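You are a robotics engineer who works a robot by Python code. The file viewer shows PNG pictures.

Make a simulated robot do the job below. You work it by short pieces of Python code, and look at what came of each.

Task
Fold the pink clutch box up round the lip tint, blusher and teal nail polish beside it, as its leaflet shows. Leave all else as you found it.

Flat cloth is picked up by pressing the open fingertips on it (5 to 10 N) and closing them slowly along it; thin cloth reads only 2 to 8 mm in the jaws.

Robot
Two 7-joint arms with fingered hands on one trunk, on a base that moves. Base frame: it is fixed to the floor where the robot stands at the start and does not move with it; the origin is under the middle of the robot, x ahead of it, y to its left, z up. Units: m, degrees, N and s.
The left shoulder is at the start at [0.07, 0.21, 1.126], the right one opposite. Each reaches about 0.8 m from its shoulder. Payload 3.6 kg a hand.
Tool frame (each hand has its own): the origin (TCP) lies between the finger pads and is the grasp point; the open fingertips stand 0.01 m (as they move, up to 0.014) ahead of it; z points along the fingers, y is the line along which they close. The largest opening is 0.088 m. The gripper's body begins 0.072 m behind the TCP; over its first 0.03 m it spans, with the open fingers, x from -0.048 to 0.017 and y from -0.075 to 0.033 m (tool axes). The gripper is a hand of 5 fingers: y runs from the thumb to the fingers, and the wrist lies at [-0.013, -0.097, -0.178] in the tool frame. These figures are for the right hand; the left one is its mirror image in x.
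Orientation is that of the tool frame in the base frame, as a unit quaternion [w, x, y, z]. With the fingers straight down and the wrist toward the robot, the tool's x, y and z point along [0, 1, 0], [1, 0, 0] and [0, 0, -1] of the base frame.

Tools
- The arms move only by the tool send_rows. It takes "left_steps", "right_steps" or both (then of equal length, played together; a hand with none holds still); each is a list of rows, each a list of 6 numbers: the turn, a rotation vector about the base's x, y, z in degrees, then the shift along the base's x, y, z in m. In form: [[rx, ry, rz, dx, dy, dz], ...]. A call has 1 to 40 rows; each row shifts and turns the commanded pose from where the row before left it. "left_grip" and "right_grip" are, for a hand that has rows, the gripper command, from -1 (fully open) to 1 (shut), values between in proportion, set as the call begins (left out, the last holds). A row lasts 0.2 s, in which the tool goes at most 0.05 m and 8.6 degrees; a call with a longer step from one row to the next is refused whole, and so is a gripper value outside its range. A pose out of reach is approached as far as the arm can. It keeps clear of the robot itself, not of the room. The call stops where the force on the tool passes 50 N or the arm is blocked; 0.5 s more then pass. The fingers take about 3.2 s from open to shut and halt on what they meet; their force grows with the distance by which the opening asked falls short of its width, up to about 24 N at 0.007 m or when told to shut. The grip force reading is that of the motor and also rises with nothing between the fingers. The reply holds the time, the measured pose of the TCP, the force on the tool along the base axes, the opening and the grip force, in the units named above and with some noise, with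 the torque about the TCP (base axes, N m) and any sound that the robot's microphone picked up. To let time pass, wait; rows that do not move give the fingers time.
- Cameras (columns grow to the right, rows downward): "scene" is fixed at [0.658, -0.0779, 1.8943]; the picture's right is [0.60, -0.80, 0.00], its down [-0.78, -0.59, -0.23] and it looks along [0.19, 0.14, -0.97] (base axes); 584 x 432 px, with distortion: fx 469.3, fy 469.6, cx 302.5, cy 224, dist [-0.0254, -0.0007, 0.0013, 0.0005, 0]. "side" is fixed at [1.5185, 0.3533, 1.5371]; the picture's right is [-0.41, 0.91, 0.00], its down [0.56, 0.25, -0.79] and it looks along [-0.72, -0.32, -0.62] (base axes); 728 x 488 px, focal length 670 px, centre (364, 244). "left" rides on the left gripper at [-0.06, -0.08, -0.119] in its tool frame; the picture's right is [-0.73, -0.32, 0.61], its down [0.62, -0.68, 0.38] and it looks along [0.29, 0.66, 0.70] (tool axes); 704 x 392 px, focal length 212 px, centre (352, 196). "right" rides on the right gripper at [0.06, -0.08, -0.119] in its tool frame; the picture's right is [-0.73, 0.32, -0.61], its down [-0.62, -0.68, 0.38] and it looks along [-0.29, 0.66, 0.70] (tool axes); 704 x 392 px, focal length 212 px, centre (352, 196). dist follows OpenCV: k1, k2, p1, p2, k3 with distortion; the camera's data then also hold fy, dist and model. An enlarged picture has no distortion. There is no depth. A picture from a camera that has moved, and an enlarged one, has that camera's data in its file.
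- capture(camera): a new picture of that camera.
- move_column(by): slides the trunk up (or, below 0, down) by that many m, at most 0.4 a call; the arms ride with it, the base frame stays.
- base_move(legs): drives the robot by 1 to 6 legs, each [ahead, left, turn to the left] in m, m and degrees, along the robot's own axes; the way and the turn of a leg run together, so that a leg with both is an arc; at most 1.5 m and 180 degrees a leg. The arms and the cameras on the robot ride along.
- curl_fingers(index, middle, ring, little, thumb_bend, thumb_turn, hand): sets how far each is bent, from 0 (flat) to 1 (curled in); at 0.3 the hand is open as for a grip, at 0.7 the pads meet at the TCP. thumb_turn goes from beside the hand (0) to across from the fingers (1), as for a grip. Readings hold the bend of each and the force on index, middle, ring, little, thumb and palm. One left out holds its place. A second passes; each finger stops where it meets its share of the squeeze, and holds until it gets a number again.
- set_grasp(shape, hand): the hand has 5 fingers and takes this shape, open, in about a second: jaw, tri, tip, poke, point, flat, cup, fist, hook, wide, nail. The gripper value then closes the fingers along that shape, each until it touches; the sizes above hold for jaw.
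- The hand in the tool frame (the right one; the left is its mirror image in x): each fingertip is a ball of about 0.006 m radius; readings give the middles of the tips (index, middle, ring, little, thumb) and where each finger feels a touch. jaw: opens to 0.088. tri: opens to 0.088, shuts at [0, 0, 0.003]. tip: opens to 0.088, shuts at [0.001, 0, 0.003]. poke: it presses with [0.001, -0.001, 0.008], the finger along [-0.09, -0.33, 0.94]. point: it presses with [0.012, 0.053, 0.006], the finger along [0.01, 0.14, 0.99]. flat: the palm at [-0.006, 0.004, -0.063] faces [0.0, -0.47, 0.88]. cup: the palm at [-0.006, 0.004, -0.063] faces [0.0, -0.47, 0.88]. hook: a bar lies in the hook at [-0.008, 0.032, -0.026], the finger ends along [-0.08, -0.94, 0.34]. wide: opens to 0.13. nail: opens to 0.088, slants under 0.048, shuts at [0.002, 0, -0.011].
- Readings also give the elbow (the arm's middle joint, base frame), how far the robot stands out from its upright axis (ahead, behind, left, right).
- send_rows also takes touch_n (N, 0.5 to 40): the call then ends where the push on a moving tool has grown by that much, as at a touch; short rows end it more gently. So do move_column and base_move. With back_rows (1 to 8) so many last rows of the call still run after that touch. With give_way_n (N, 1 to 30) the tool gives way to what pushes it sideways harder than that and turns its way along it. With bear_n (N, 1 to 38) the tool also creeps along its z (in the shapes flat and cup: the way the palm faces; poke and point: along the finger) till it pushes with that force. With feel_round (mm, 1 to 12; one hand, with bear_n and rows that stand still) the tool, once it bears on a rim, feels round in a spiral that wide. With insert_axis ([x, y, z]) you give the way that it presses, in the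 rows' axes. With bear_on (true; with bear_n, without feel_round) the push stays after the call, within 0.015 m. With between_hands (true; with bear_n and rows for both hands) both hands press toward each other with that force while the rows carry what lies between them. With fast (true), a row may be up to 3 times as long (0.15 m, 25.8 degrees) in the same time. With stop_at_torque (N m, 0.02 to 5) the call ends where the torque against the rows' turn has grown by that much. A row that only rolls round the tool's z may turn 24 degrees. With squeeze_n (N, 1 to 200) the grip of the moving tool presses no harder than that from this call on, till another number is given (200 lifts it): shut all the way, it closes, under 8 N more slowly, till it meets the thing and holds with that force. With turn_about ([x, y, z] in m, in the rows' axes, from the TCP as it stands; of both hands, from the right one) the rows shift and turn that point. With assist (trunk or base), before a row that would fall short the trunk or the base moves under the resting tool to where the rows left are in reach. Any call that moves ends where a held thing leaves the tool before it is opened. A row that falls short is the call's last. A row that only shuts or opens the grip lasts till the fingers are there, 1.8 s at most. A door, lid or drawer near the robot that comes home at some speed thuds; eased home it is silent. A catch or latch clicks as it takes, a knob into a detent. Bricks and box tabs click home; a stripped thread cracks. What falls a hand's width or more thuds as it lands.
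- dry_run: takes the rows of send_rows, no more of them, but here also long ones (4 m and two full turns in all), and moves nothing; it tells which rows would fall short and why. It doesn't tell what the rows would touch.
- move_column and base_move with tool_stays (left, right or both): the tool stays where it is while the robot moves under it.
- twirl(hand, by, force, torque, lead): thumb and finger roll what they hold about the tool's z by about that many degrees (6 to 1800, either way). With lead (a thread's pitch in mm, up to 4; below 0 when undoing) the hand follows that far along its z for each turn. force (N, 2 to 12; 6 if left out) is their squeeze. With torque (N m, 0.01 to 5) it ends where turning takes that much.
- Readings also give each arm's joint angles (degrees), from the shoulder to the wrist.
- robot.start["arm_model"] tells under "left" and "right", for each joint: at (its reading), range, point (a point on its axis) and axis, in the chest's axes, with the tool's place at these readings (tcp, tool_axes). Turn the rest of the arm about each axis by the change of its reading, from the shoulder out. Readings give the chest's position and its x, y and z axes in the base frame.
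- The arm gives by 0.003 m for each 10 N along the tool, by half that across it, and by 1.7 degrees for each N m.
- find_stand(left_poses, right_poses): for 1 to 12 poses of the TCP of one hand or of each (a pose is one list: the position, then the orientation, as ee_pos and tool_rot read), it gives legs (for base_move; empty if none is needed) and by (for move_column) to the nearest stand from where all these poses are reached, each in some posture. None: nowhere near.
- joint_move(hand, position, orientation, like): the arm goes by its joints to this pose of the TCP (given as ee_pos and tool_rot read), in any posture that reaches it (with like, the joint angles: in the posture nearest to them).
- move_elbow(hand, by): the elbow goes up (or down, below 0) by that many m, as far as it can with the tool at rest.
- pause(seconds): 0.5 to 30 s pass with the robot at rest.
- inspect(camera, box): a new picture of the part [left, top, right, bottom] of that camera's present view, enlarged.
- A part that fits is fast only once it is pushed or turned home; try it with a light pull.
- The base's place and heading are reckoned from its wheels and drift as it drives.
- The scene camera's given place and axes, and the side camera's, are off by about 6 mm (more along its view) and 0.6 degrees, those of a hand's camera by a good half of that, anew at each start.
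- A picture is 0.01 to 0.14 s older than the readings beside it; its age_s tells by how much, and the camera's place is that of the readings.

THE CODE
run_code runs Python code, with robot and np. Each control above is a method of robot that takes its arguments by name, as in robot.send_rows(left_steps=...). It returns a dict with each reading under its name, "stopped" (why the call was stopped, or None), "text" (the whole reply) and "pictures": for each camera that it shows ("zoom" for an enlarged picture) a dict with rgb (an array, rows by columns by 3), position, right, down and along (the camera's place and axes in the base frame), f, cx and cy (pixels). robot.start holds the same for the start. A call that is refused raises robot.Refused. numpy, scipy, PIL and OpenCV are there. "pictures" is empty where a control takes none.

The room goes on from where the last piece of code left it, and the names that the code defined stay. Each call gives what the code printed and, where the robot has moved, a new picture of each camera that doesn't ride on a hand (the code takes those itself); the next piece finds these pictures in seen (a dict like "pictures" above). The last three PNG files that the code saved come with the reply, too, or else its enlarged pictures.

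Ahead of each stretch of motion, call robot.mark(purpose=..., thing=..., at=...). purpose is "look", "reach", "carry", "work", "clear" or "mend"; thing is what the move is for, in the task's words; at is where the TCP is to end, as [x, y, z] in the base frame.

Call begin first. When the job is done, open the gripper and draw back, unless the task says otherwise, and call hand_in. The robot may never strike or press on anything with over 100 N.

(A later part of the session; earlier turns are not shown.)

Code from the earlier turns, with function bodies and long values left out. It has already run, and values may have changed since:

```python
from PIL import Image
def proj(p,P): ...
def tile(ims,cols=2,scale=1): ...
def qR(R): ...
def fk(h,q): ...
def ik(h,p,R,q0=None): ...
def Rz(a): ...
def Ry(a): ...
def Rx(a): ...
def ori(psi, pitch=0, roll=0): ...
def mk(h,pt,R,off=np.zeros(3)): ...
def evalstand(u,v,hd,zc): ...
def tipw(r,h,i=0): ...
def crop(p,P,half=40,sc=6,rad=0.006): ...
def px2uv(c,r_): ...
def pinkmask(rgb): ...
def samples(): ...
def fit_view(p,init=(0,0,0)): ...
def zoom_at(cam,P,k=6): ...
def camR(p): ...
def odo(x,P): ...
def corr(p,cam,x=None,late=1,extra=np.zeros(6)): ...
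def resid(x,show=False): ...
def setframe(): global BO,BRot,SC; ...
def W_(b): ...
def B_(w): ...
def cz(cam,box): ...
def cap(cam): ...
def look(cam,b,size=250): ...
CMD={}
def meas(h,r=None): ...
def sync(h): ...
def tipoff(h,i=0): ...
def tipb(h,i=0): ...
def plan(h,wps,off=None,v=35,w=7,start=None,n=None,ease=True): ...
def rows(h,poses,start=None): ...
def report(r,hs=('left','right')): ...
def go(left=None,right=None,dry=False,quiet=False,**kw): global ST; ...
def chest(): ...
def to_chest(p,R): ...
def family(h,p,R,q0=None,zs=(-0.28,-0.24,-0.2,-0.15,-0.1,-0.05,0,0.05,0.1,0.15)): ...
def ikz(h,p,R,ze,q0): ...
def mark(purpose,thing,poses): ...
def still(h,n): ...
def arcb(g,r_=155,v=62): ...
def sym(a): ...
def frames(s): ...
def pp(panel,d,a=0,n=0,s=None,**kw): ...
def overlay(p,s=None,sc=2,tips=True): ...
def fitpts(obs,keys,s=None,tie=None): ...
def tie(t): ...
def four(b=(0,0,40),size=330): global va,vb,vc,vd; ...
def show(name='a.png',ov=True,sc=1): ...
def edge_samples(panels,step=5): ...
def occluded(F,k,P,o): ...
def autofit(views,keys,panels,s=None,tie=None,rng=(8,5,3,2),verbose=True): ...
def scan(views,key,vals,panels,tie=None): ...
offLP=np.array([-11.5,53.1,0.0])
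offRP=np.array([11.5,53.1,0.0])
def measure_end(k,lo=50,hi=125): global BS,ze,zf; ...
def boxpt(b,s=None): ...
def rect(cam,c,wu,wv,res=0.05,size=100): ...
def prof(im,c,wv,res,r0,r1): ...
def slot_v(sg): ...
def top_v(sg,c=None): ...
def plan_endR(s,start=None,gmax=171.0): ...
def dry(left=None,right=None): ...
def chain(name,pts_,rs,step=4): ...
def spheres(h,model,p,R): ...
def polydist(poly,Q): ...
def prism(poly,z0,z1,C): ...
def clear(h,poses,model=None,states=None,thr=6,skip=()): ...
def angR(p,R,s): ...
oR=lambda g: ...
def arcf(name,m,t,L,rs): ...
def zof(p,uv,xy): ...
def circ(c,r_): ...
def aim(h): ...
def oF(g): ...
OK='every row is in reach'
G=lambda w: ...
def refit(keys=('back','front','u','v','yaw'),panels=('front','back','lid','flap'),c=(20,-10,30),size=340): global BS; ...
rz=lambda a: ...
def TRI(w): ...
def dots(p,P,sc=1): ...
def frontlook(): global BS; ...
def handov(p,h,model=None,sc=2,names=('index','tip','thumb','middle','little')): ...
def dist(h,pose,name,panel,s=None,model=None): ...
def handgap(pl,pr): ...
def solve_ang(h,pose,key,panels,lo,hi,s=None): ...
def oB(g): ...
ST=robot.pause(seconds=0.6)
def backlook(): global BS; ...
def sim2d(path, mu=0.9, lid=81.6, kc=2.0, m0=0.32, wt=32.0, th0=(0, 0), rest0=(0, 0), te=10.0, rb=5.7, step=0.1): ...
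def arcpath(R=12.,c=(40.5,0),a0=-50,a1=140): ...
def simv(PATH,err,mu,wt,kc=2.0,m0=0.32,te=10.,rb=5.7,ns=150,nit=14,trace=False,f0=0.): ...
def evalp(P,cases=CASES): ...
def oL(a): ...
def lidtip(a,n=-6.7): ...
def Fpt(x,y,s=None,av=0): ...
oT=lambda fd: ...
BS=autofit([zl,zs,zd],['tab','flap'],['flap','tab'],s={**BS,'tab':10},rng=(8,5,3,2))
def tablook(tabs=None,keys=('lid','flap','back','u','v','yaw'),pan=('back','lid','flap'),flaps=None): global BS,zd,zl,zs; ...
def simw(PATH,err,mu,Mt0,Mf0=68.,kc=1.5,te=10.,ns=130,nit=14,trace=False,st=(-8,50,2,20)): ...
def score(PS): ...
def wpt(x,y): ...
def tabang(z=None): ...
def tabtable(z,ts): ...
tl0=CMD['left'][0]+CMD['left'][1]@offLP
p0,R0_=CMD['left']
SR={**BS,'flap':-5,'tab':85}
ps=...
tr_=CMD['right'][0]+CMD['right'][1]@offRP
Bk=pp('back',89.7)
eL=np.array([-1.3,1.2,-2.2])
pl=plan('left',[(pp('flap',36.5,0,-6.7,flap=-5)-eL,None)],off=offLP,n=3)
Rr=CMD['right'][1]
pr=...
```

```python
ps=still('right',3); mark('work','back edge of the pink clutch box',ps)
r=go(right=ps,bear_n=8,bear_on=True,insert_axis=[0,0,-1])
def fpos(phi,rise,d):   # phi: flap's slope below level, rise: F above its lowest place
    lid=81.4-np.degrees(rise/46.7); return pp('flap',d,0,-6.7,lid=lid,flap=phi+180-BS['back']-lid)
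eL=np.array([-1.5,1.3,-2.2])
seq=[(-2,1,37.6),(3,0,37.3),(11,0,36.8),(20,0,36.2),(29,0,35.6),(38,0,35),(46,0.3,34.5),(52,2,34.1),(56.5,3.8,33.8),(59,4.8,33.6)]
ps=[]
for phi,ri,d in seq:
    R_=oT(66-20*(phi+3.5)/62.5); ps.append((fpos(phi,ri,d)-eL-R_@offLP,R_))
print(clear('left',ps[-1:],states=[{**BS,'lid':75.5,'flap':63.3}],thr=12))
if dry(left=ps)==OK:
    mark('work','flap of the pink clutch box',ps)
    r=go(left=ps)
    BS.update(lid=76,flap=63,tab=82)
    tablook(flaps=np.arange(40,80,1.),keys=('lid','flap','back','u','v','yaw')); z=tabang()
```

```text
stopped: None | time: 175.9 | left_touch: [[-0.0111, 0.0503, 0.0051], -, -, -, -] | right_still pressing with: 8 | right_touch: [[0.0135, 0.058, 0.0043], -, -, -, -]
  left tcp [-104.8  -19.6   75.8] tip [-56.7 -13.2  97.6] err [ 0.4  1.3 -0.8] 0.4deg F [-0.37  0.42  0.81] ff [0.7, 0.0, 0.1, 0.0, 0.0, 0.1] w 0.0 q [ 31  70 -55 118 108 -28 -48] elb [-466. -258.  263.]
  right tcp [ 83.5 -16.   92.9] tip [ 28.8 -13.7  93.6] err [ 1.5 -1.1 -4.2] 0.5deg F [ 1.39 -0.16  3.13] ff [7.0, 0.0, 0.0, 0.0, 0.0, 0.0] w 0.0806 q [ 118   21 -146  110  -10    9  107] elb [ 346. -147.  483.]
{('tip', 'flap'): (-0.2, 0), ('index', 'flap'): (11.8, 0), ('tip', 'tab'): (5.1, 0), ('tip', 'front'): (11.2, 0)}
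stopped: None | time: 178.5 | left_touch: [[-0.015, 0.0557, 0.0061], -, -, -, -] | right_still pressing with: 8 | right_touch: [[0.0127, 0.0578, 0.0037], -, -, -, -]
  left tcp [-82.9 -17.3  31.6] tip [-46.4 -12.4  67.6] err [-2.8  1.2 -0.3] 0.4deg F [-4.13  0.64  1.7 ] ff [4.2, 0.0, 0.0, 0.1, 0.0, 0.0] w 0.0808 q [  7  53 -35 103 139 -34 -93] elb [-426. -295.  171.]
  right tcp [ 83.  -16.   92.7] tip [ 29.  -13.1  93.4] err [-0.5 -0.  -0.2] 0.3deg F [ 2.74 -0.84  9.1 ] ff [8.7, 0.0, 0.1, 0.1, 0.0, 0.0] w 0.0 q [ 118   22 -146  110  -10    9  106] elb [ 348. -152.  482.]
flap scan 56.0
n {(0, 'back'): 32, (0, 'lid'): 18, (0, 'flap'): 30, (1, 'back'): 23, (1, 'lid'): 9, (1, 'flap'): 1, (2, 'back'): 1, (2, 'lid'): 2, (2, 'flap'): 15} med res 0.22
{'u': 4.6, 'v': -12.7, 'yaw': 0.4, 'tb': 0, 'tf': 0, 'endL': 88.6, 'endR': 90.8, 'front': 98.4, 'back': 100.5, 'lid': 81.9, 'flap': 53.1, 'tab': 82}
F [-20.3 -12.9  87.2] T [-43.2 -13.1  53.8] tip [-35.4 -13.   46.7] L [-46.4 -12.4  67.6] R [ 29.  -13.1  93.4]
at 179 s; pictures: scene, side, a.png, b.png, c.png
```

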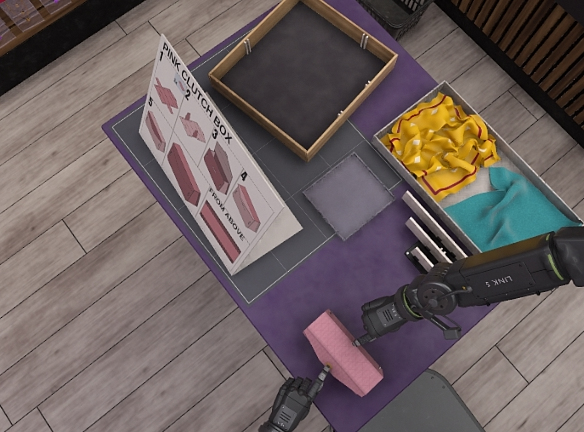

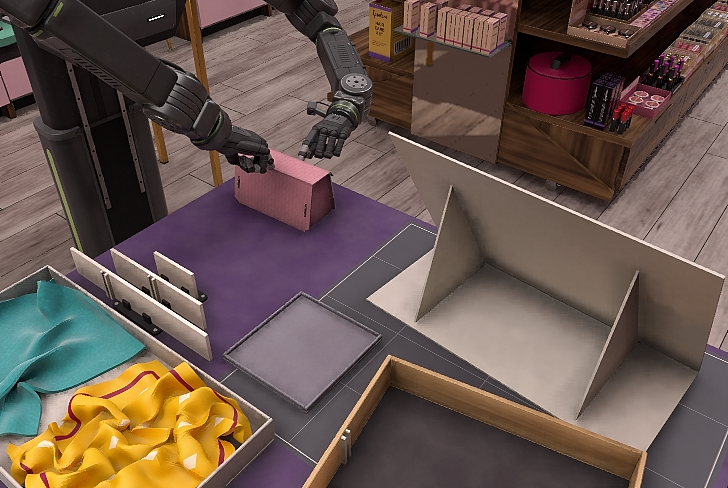

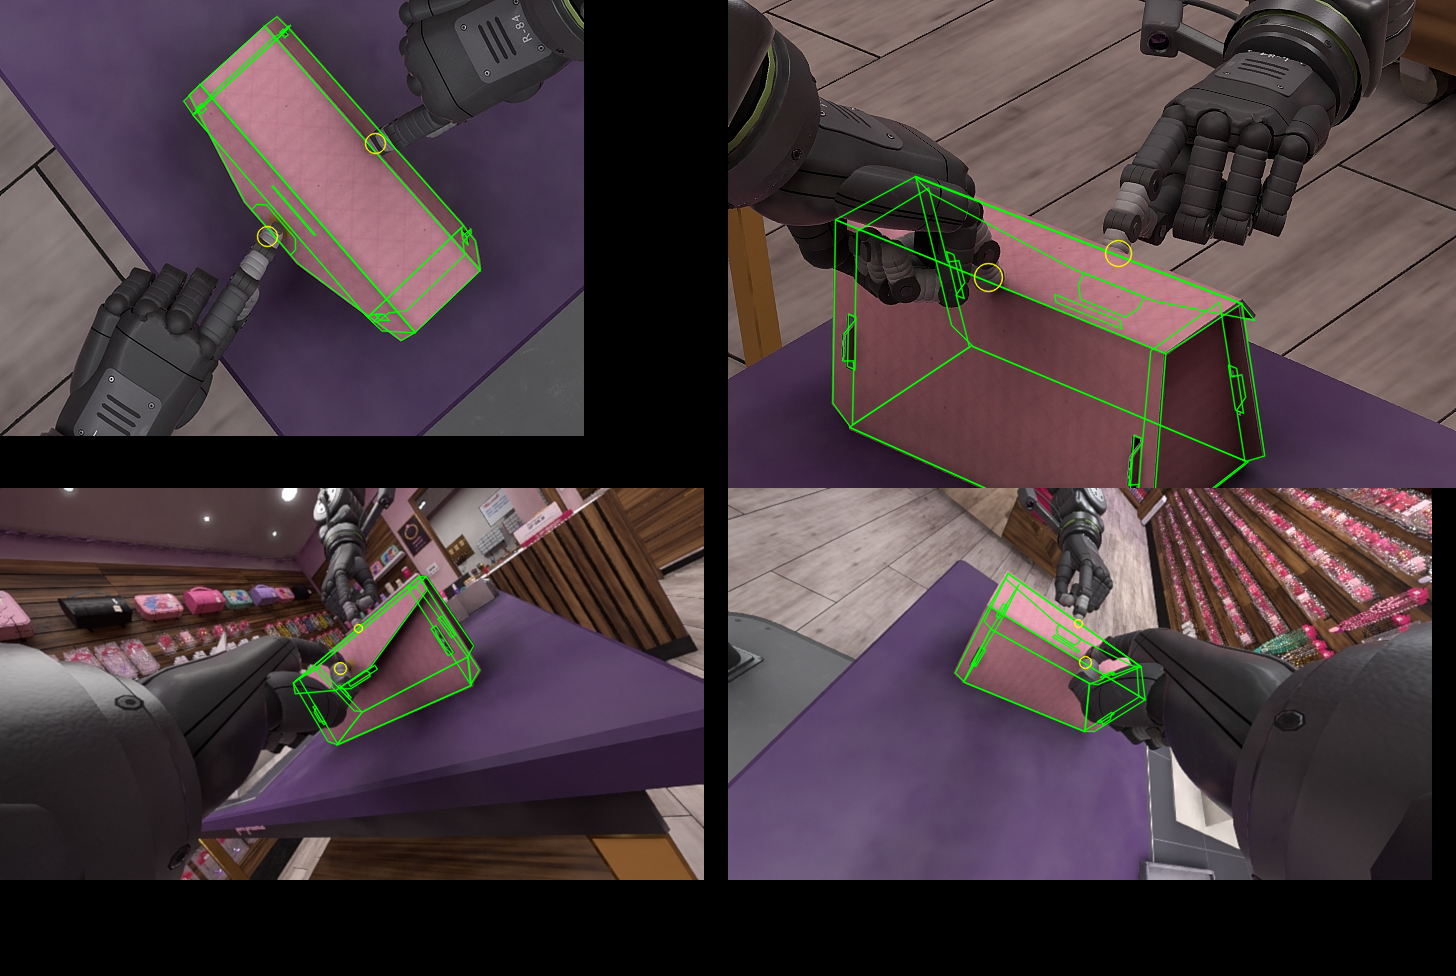

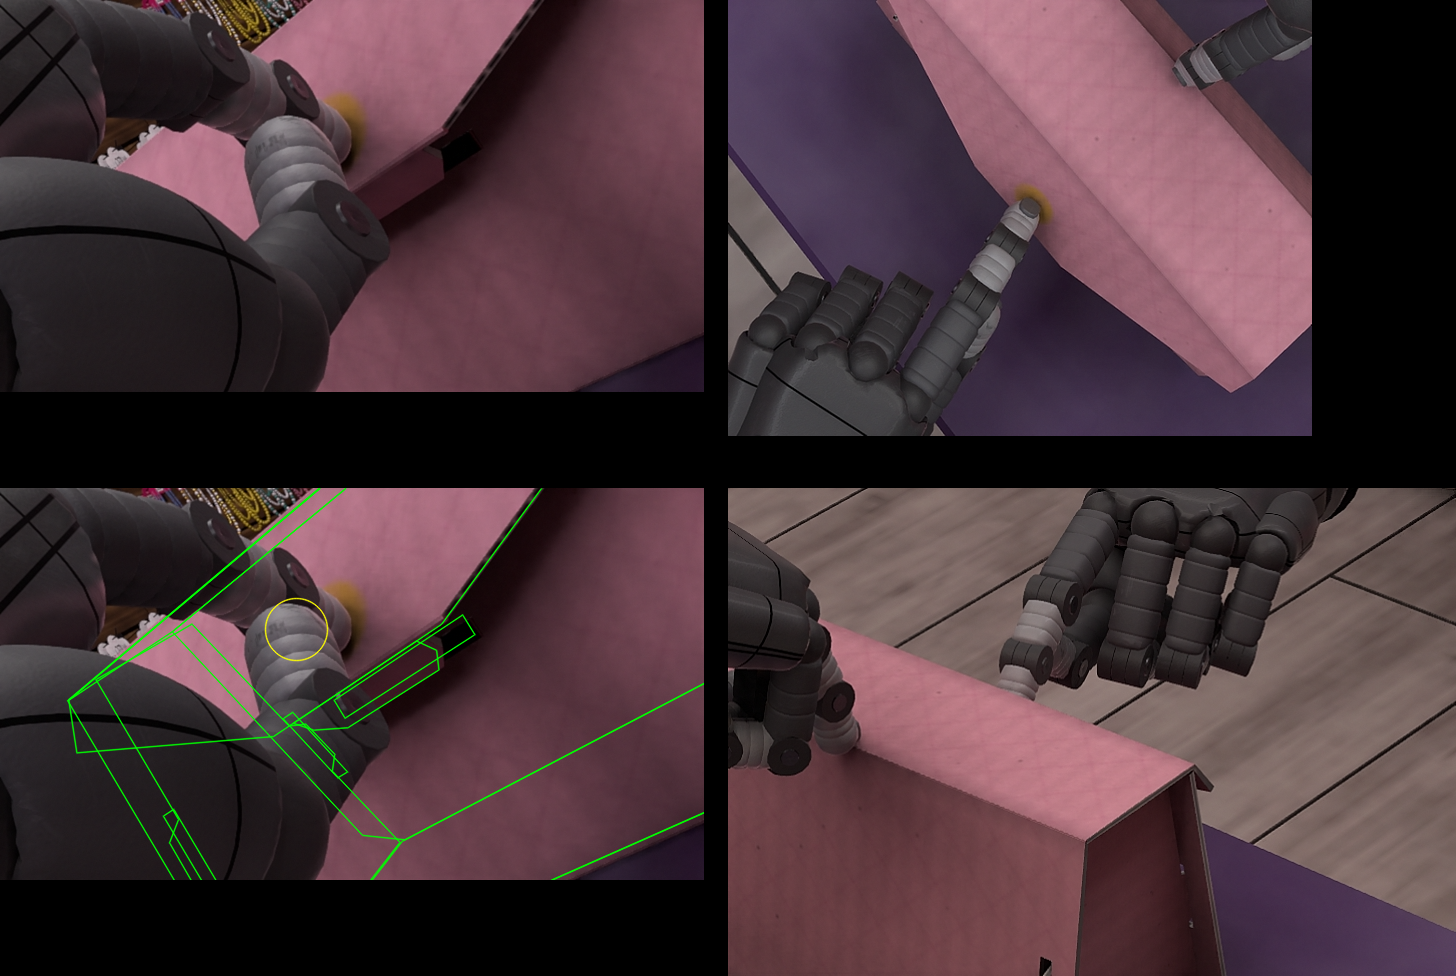

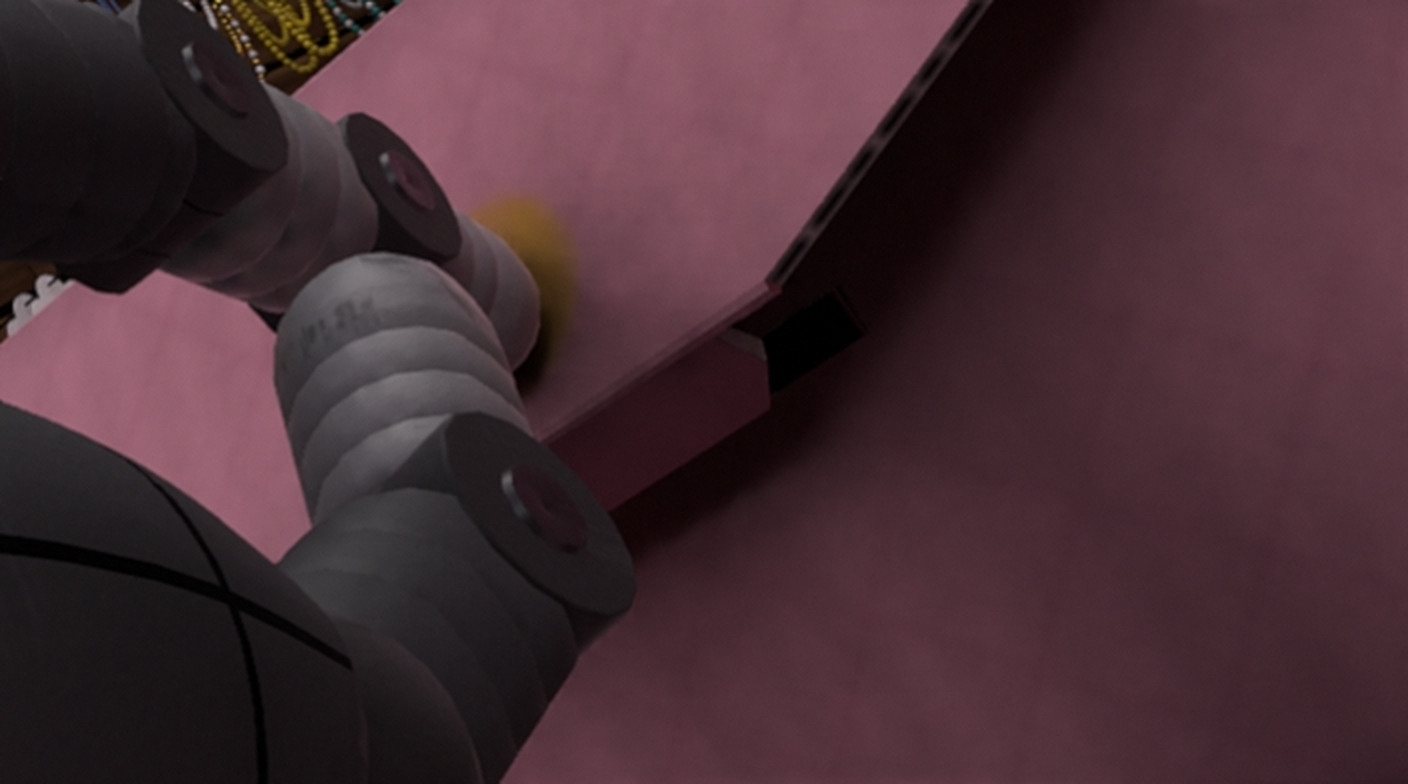

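```python
p0,R0_=CMD['left']
ps=[(p0+np.array([a,0,b]),R0_) for a,b in((1.6,-0.6),(3.3,-0.3),(4.4,1.6),(5.0,3.6),(5.2,4.8))]
mark('work','flap of the pink clutch box',ps)
r=go(left=ps)
def slotlook():
    global z
    tablook(); z=look('left',pp('front',49,10),30)
    im=np.clip((z['rgb']/255.)**0.55*255,0,255).astype(np.uint8); Image.fromarray(im).resize((1408,784),Image.LANCZOS).save('c.png')
    print('slot',pp('front',47.2,0,-.95).round(1),pp('front',51.5,0,-.95).round(1))
slotlook()
```

```text
stopped: None | time: 180.2 | left_touch: [[-0.0166, 0.059, 0.004], -, -, -, -] | right_still pressing with: 8 | right_touch: [[0.0135, 0.0565, 0.0045], -, -, -, -]
  left tcp [-75.9 -16.8  34.9] tip [-36.2 -11.9  73.3] err [-0.9  1.7 -1.8] 0.4deg F [-4.65  0.22  0.8 ] ff [4.5, 0.1, 0.1, 0.0, 0.0, 0.0] w 0.0 q [  8  53 -36 104 138 -33 -92] elb [-423. -293.  172.]
  right tcp [ 83.7 -14.5  93.5] tip [ 30.9 -12.   94.3] err [0.2 1.5 0.6] 0.3deg F [3.88 0.02 7.1 ] ff [8.4, 0.0, 0.0, 0.0, 0.1, 0.0] w 0.0807 q [ 118   22 -146  110  -10    9  107] elb [ 348. -152.  482.]
n {(0, 'back'): 32, (0, 'lid'): 18, (0, 'flap'): 31, (1, 'back'): 21, (1, 'lid'): 9, (2, 'lid'): 1, (2, 'flap'): 16} med res 0.22
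{'u': 4.9, 'v': -12.6, 'yaw': 0.4, 'tb': 0, 'tf': 0, 'endL': 88.6, 'endR': 90.8, 'front': 98.4, 'back': 100.2, 'lid': 80.3, 'flap': 59.0, 'tab': 82}
F [-19.7 -12.7  88.8] T [-40.2 -12.9  53.9] tip [-31.9 -12.8  47.3] L [-36.2 -11.9  73.3] R [ 30.9 -12.   94.3]
slot [-27.1 -12.8  47.8] [-26.5 -12.8  52. ]
at 181 s; pictures: scene, side, a.png, b.png, c.png
```

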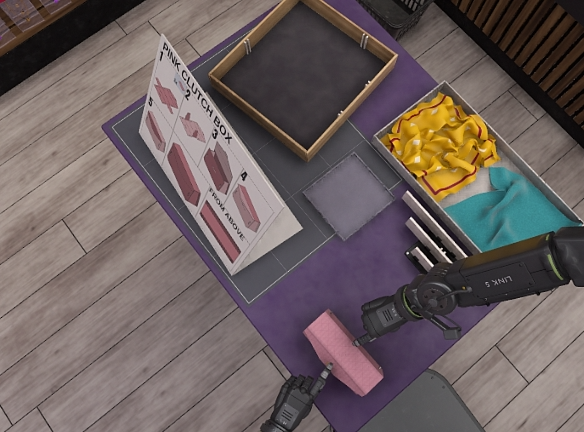

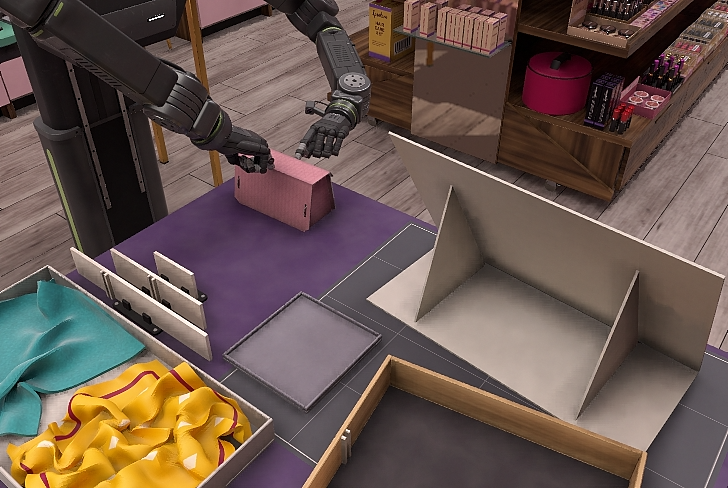

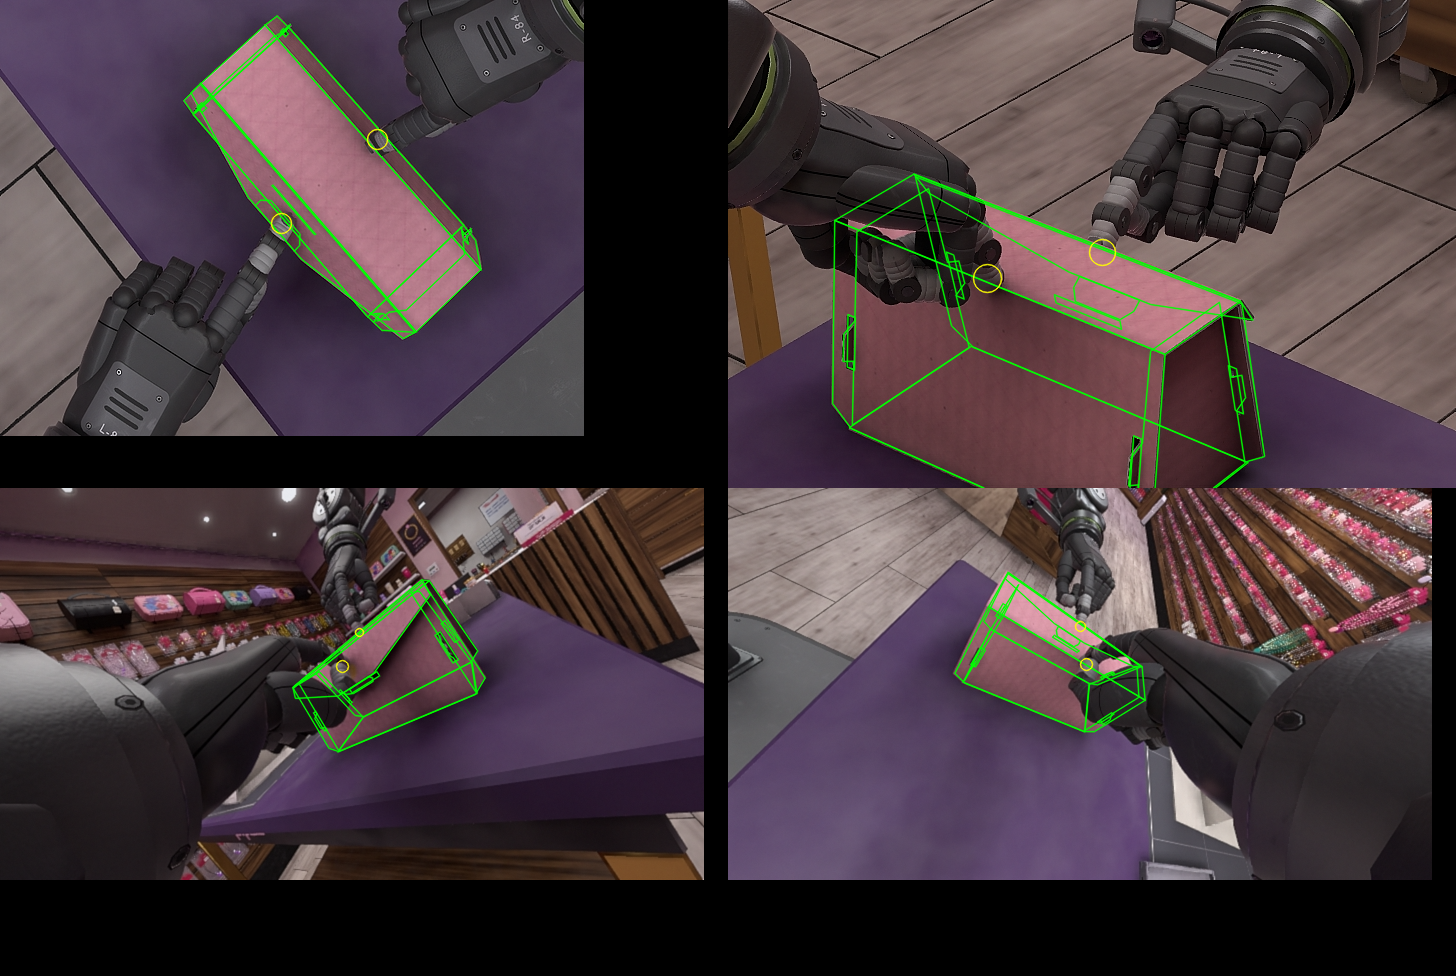

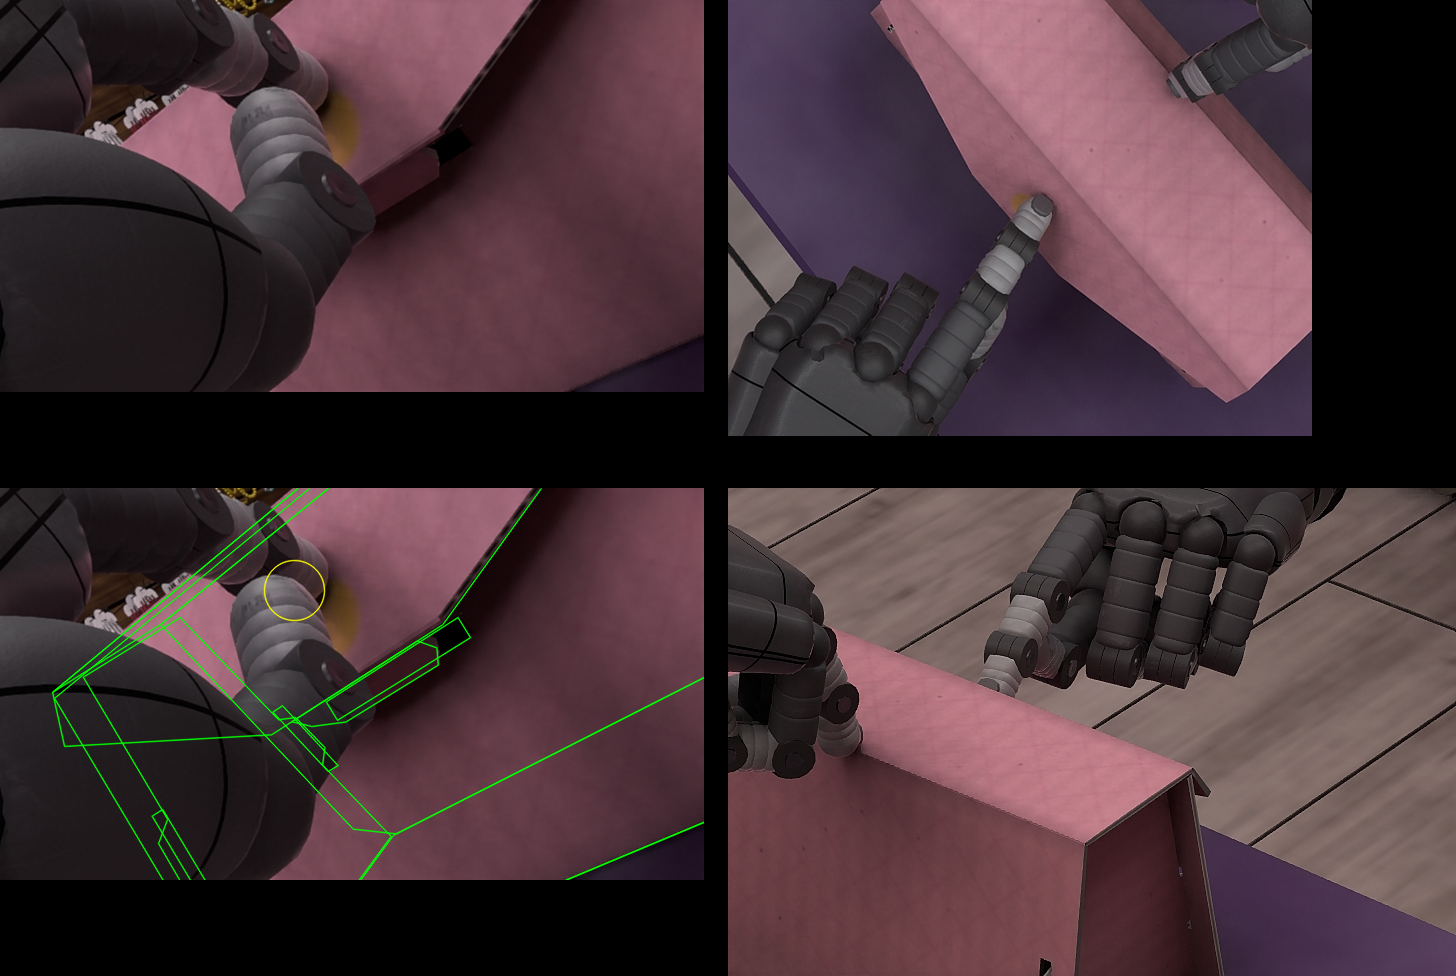

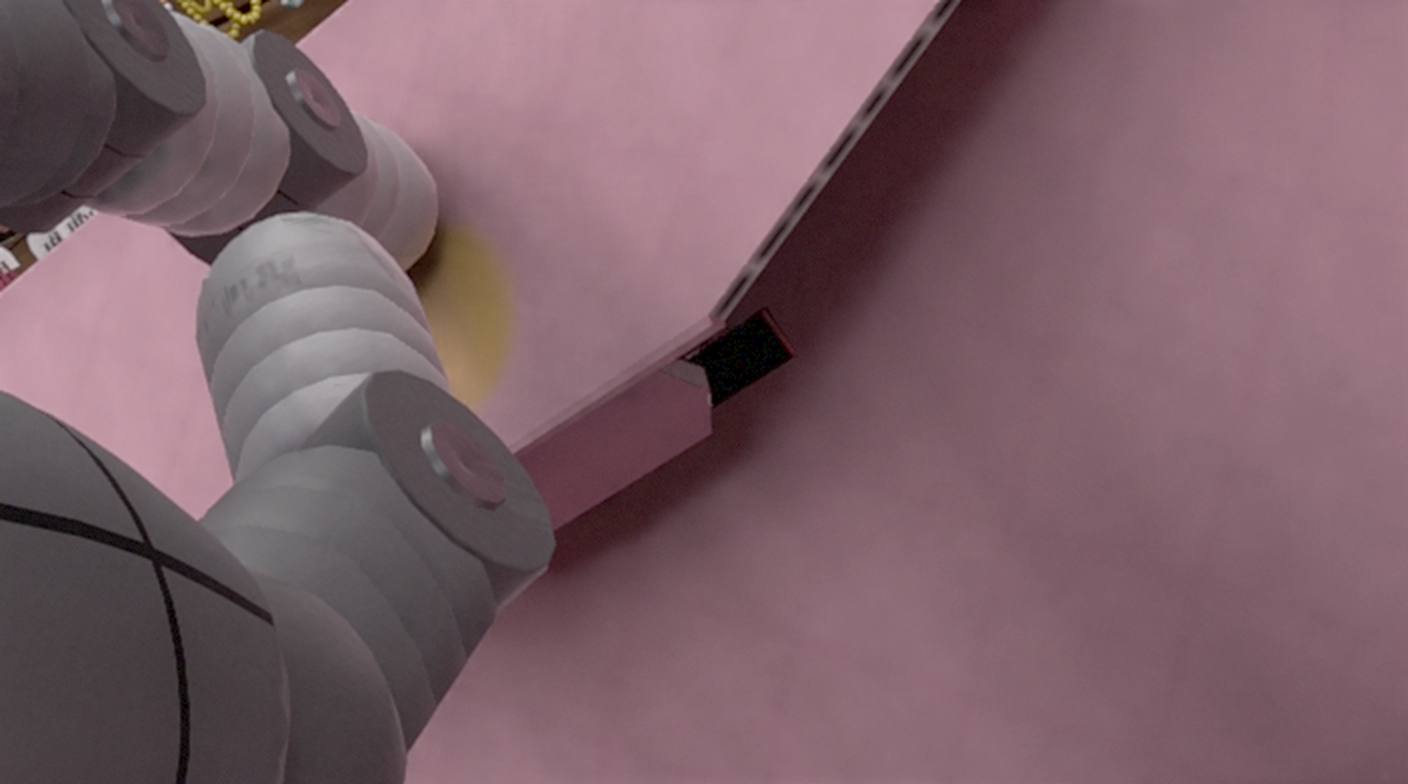

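```python
tl0=CMD['left'][0]+CMD['left'][1]@offLP; print(tl0)
vv=tl0[1]-0.5
pts=[((-38.6,70.3),50),((-40.8,66.3),57),((-43.0,62.3),64.5),((-45.2,58.5),71),((-46.0,55),73),((-45.4,52),73),((-44.7,49.8),73)]
ps=[(np.array([a,vv,b])-oT(fd)@offLP,oT(fd)) for (a,b),fd in pts]
print(clear('left',ps,thr=5))
if dry(left=ps)==OK:
    mark('work','flap of the pink clutch box',ps)
    r=go(left=ps)
    slotlook()
```

```text
[-35.974  -14.3028  74.3216]
{('tip', 'flap'): (-0.9, 6), ('tip', 'tab'): (-1.1, 5), ('index', 'flap'): (4.4, 6)}
stopped: None | time: 182.6 | left_touch: [[-0.0132, 0.0531, -0.0114], -, -, -, -] | right_still pressing with: 8 | right_touch: [[0.0128, 0.0577, 0.0045], -, -, -, -]
  left tcp [-96.8 -21.   33.2] tip [-50.9 -15.8  45.6] err [-0.6  0.7 -0.8] 0.4deg F [-2.06  0.07  0.9 ] ff [2.2, 0.0, 0.1, 0.0, 0.0, 0.0] w 0.0803 q [ 41  66 -70 116  92 -26 -35] elb [-456. -232.  263.]
  right tcp [ 84.  -14.5  93.4] tip [ 29.8 -11.5  94.5] err [0.5 1.5 0.5] 0.3deg F [ 3.08 -0.05  8.9 ] ff [8.6, 0.0, 0.0, 0.0, 0.0, 0.0] w 0.0001 q [ 118   22 -146  110  -10    9  107] elb [ 348. -152.  482.]
n {(0, 'back'): 32, (0, 'lid'): 18, (0, 'flap'): 31, (1, 'back'): 21, (1, 'lid'): 9, (1, 'flap'): 1, (2, 'back'): 1, (2, 'lid'): 2, (2, 'flap'): 17} med res 0.23
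{'u': 4.8, 'v': -12.8, 'yaw': 0.5, 'tb': 0, 'tf': 0, 'endL': 88.6, 'endR': 90.8, 'front': 98.4, 'back': 100.4, 'lid': 81.3, 'flap': 45.4, 'tab': 82}
F [-20.1 -13.   87.7] T [-47.7 -13.2  58. ] tip [-41.  -13.1  49.8] L [-50.9 -15.8  45.6] R [ 29.8 -11.5  94.5]
slot [-27.3 -13.   47.8] [-26.7 -13.   52. ]
at 183 s; pictures: scene, side, a.png, b.png, c.png
```

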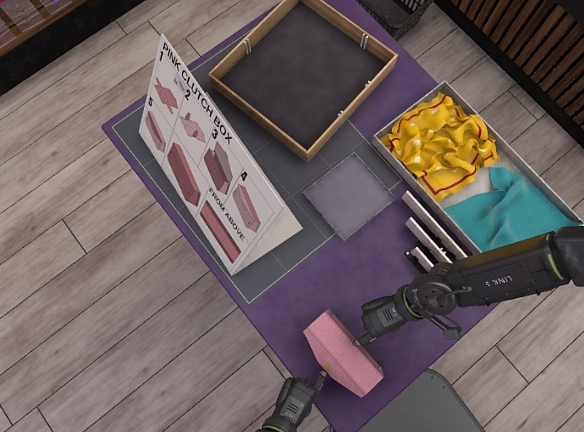

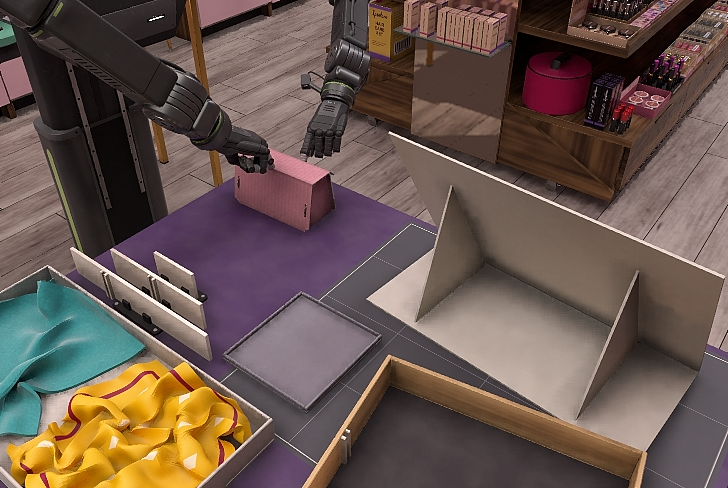

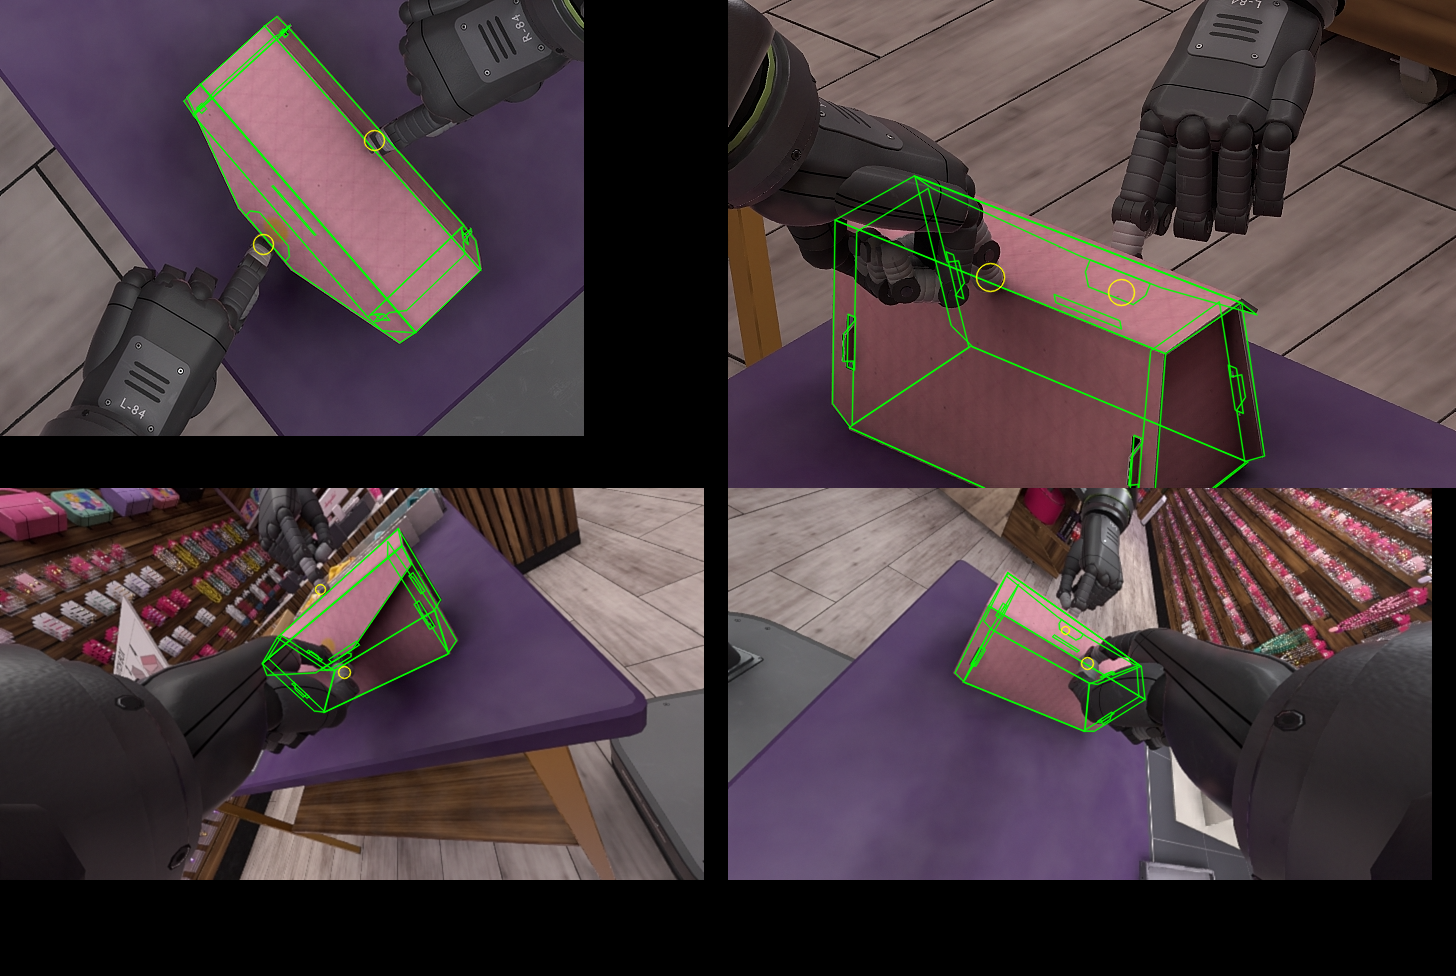

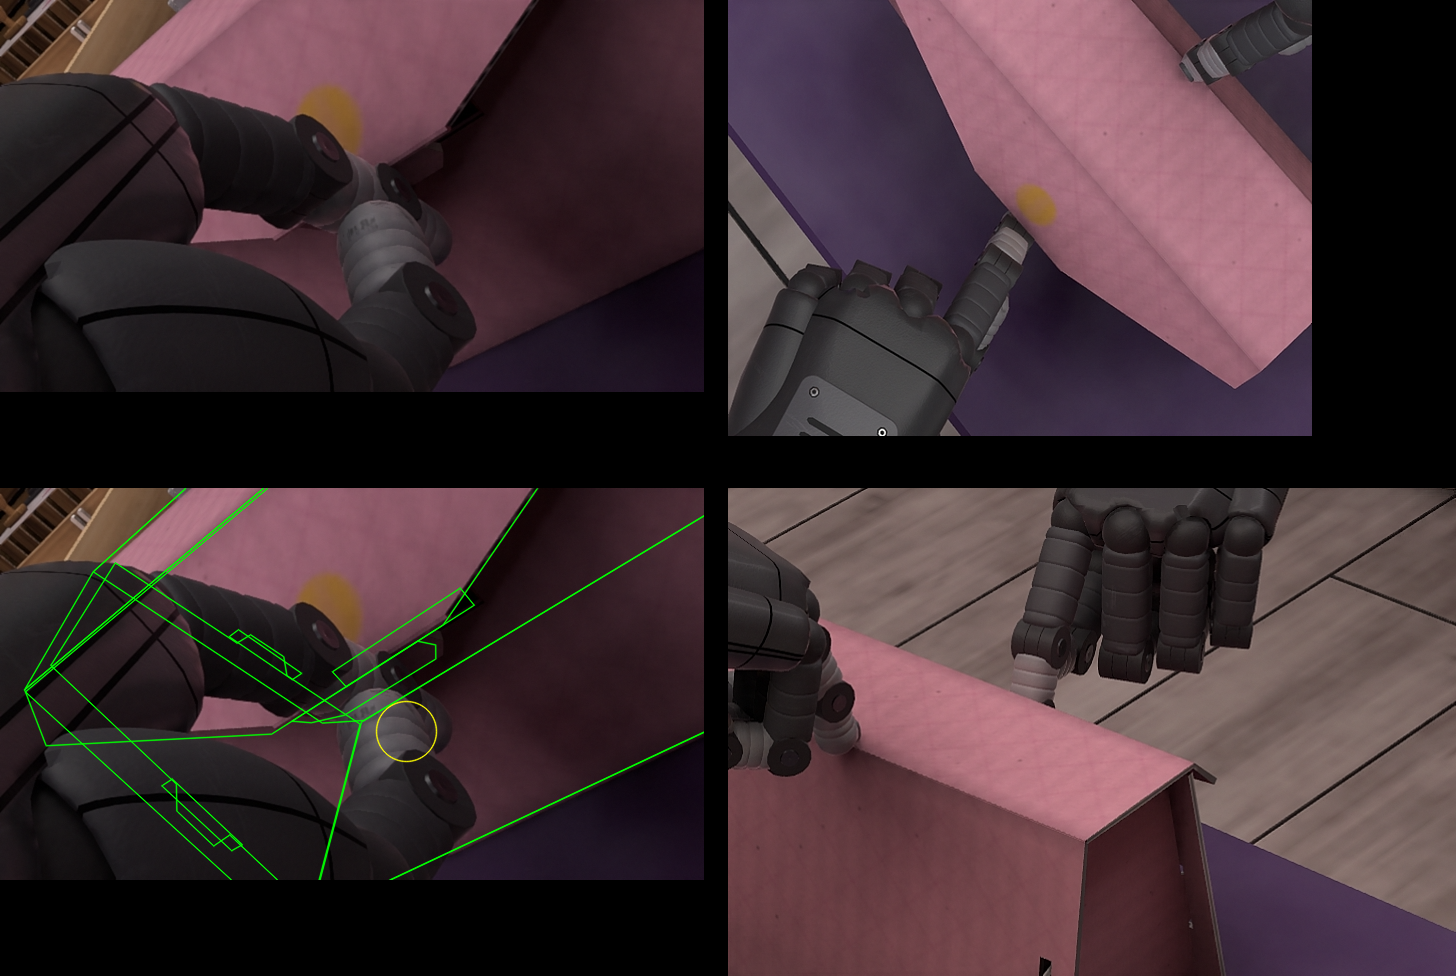

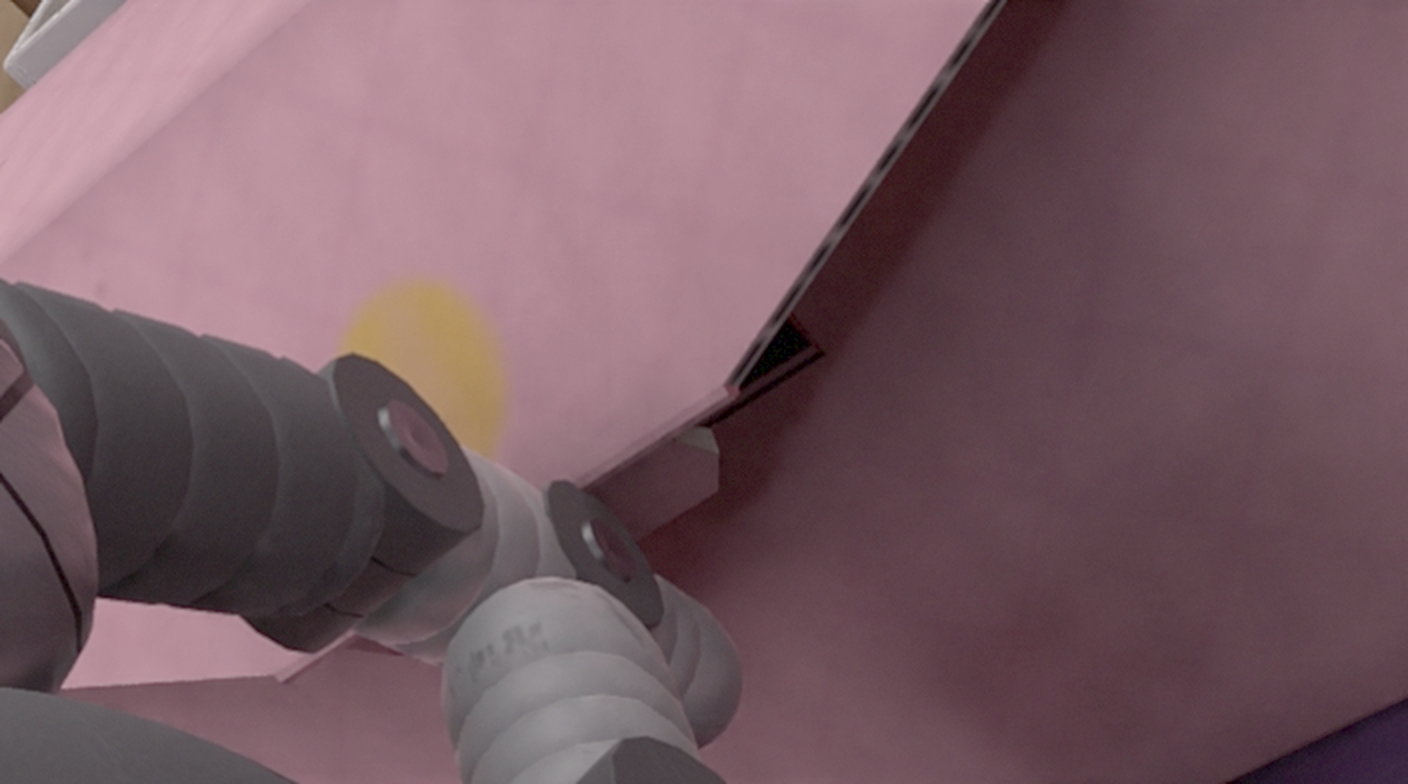

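```python
print(ST['left_fingertips'][0],ST['left_bend'])
p0,R0_=CMD['left']
ps=[(p0+np.array([a,0,b]),R0_) for a,b in((1.5,0),(4,-0.2),(6.3,-0.4),(7.5,-0.5))]
mark('work','flap of the pink clutch box',ps)
r=go(left=ps); print(ST['left_fingertips'][0],ST['left_bend'])
BS.update(lid=77,flap=61)
slotlook()
```

```text
[-0.011, 0.0466, 0.0015] [0.33, 1.0, 1.0, 1.0, 1.0, 0.87]
stopped: None | time: 184.0 | left_touch: [[-0.0138, 0.0576, -0.0156], -, -, -, -] | right_still pressing with: 8 | right_touch: [[0.0166, 0.0569, 0.0044], -, -, -, -]
  left tcp [-89.5 -20.1  30.9] tip [-37.1 -14.5  47. ] err [-0.7  1.6 -2.6] 0.7deg F [-2.87 -0.93 -0.1 ] ff [2.7, 0.0, 0.1, 0.0, 0.1, 0.1] w 0.0 q [ 41  65 -70 116  90 -26 -33] elb [-449. -233.  257.]
  right tcp [ 83.8 -14.5  93.8] tip [ 30.6 -12.4  95.3] err [0.3 1.5 0.9] 0.3deg F [3.76 0.1  8.8 ] ff [9.1, 0.1, 0.0, 0.0, 0.0, 0.0] w 0.0804 q [ 118   22 -146  110  -10    9  107] elb [ 348. -152.  482.]
[-0.0128, 0.0536, -0.0003] [0.27, 1.0, 1.0, 1.0, 1.0, 0.87]
n {(0, 'back'): 32, (0, 'lid'): 18, (0, 'flap'): 30, (1, 'back'): 23, (1, 'lid'): 9, (1, 'flap'): 1, (2, 'flap'): 18} med res 0.23
{'u': 4.7, 'v': -12.6, 'yaw': 0.4, 'tb': 0, 'tf': 0, 'endL': 88.6, 'endR': 90.8, 'front': 98.4, 'back': 100.4, 'lid': 69.5, 'flap': 73.7, 'tab': 82}
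F [-19.4 -12.8  97.4] T [-37.4 -12.9  61.2] tip [-28.7 -12.9  55.2] L [-37.1 -14.5  47. ] R [ 30.6 -12.4  95.3]
slot [-27.4 -12.9  47.8] [-26.7 -12.9  52. ]
at 184 s; pictures: scene, side, a.png, b.png, c.png
```

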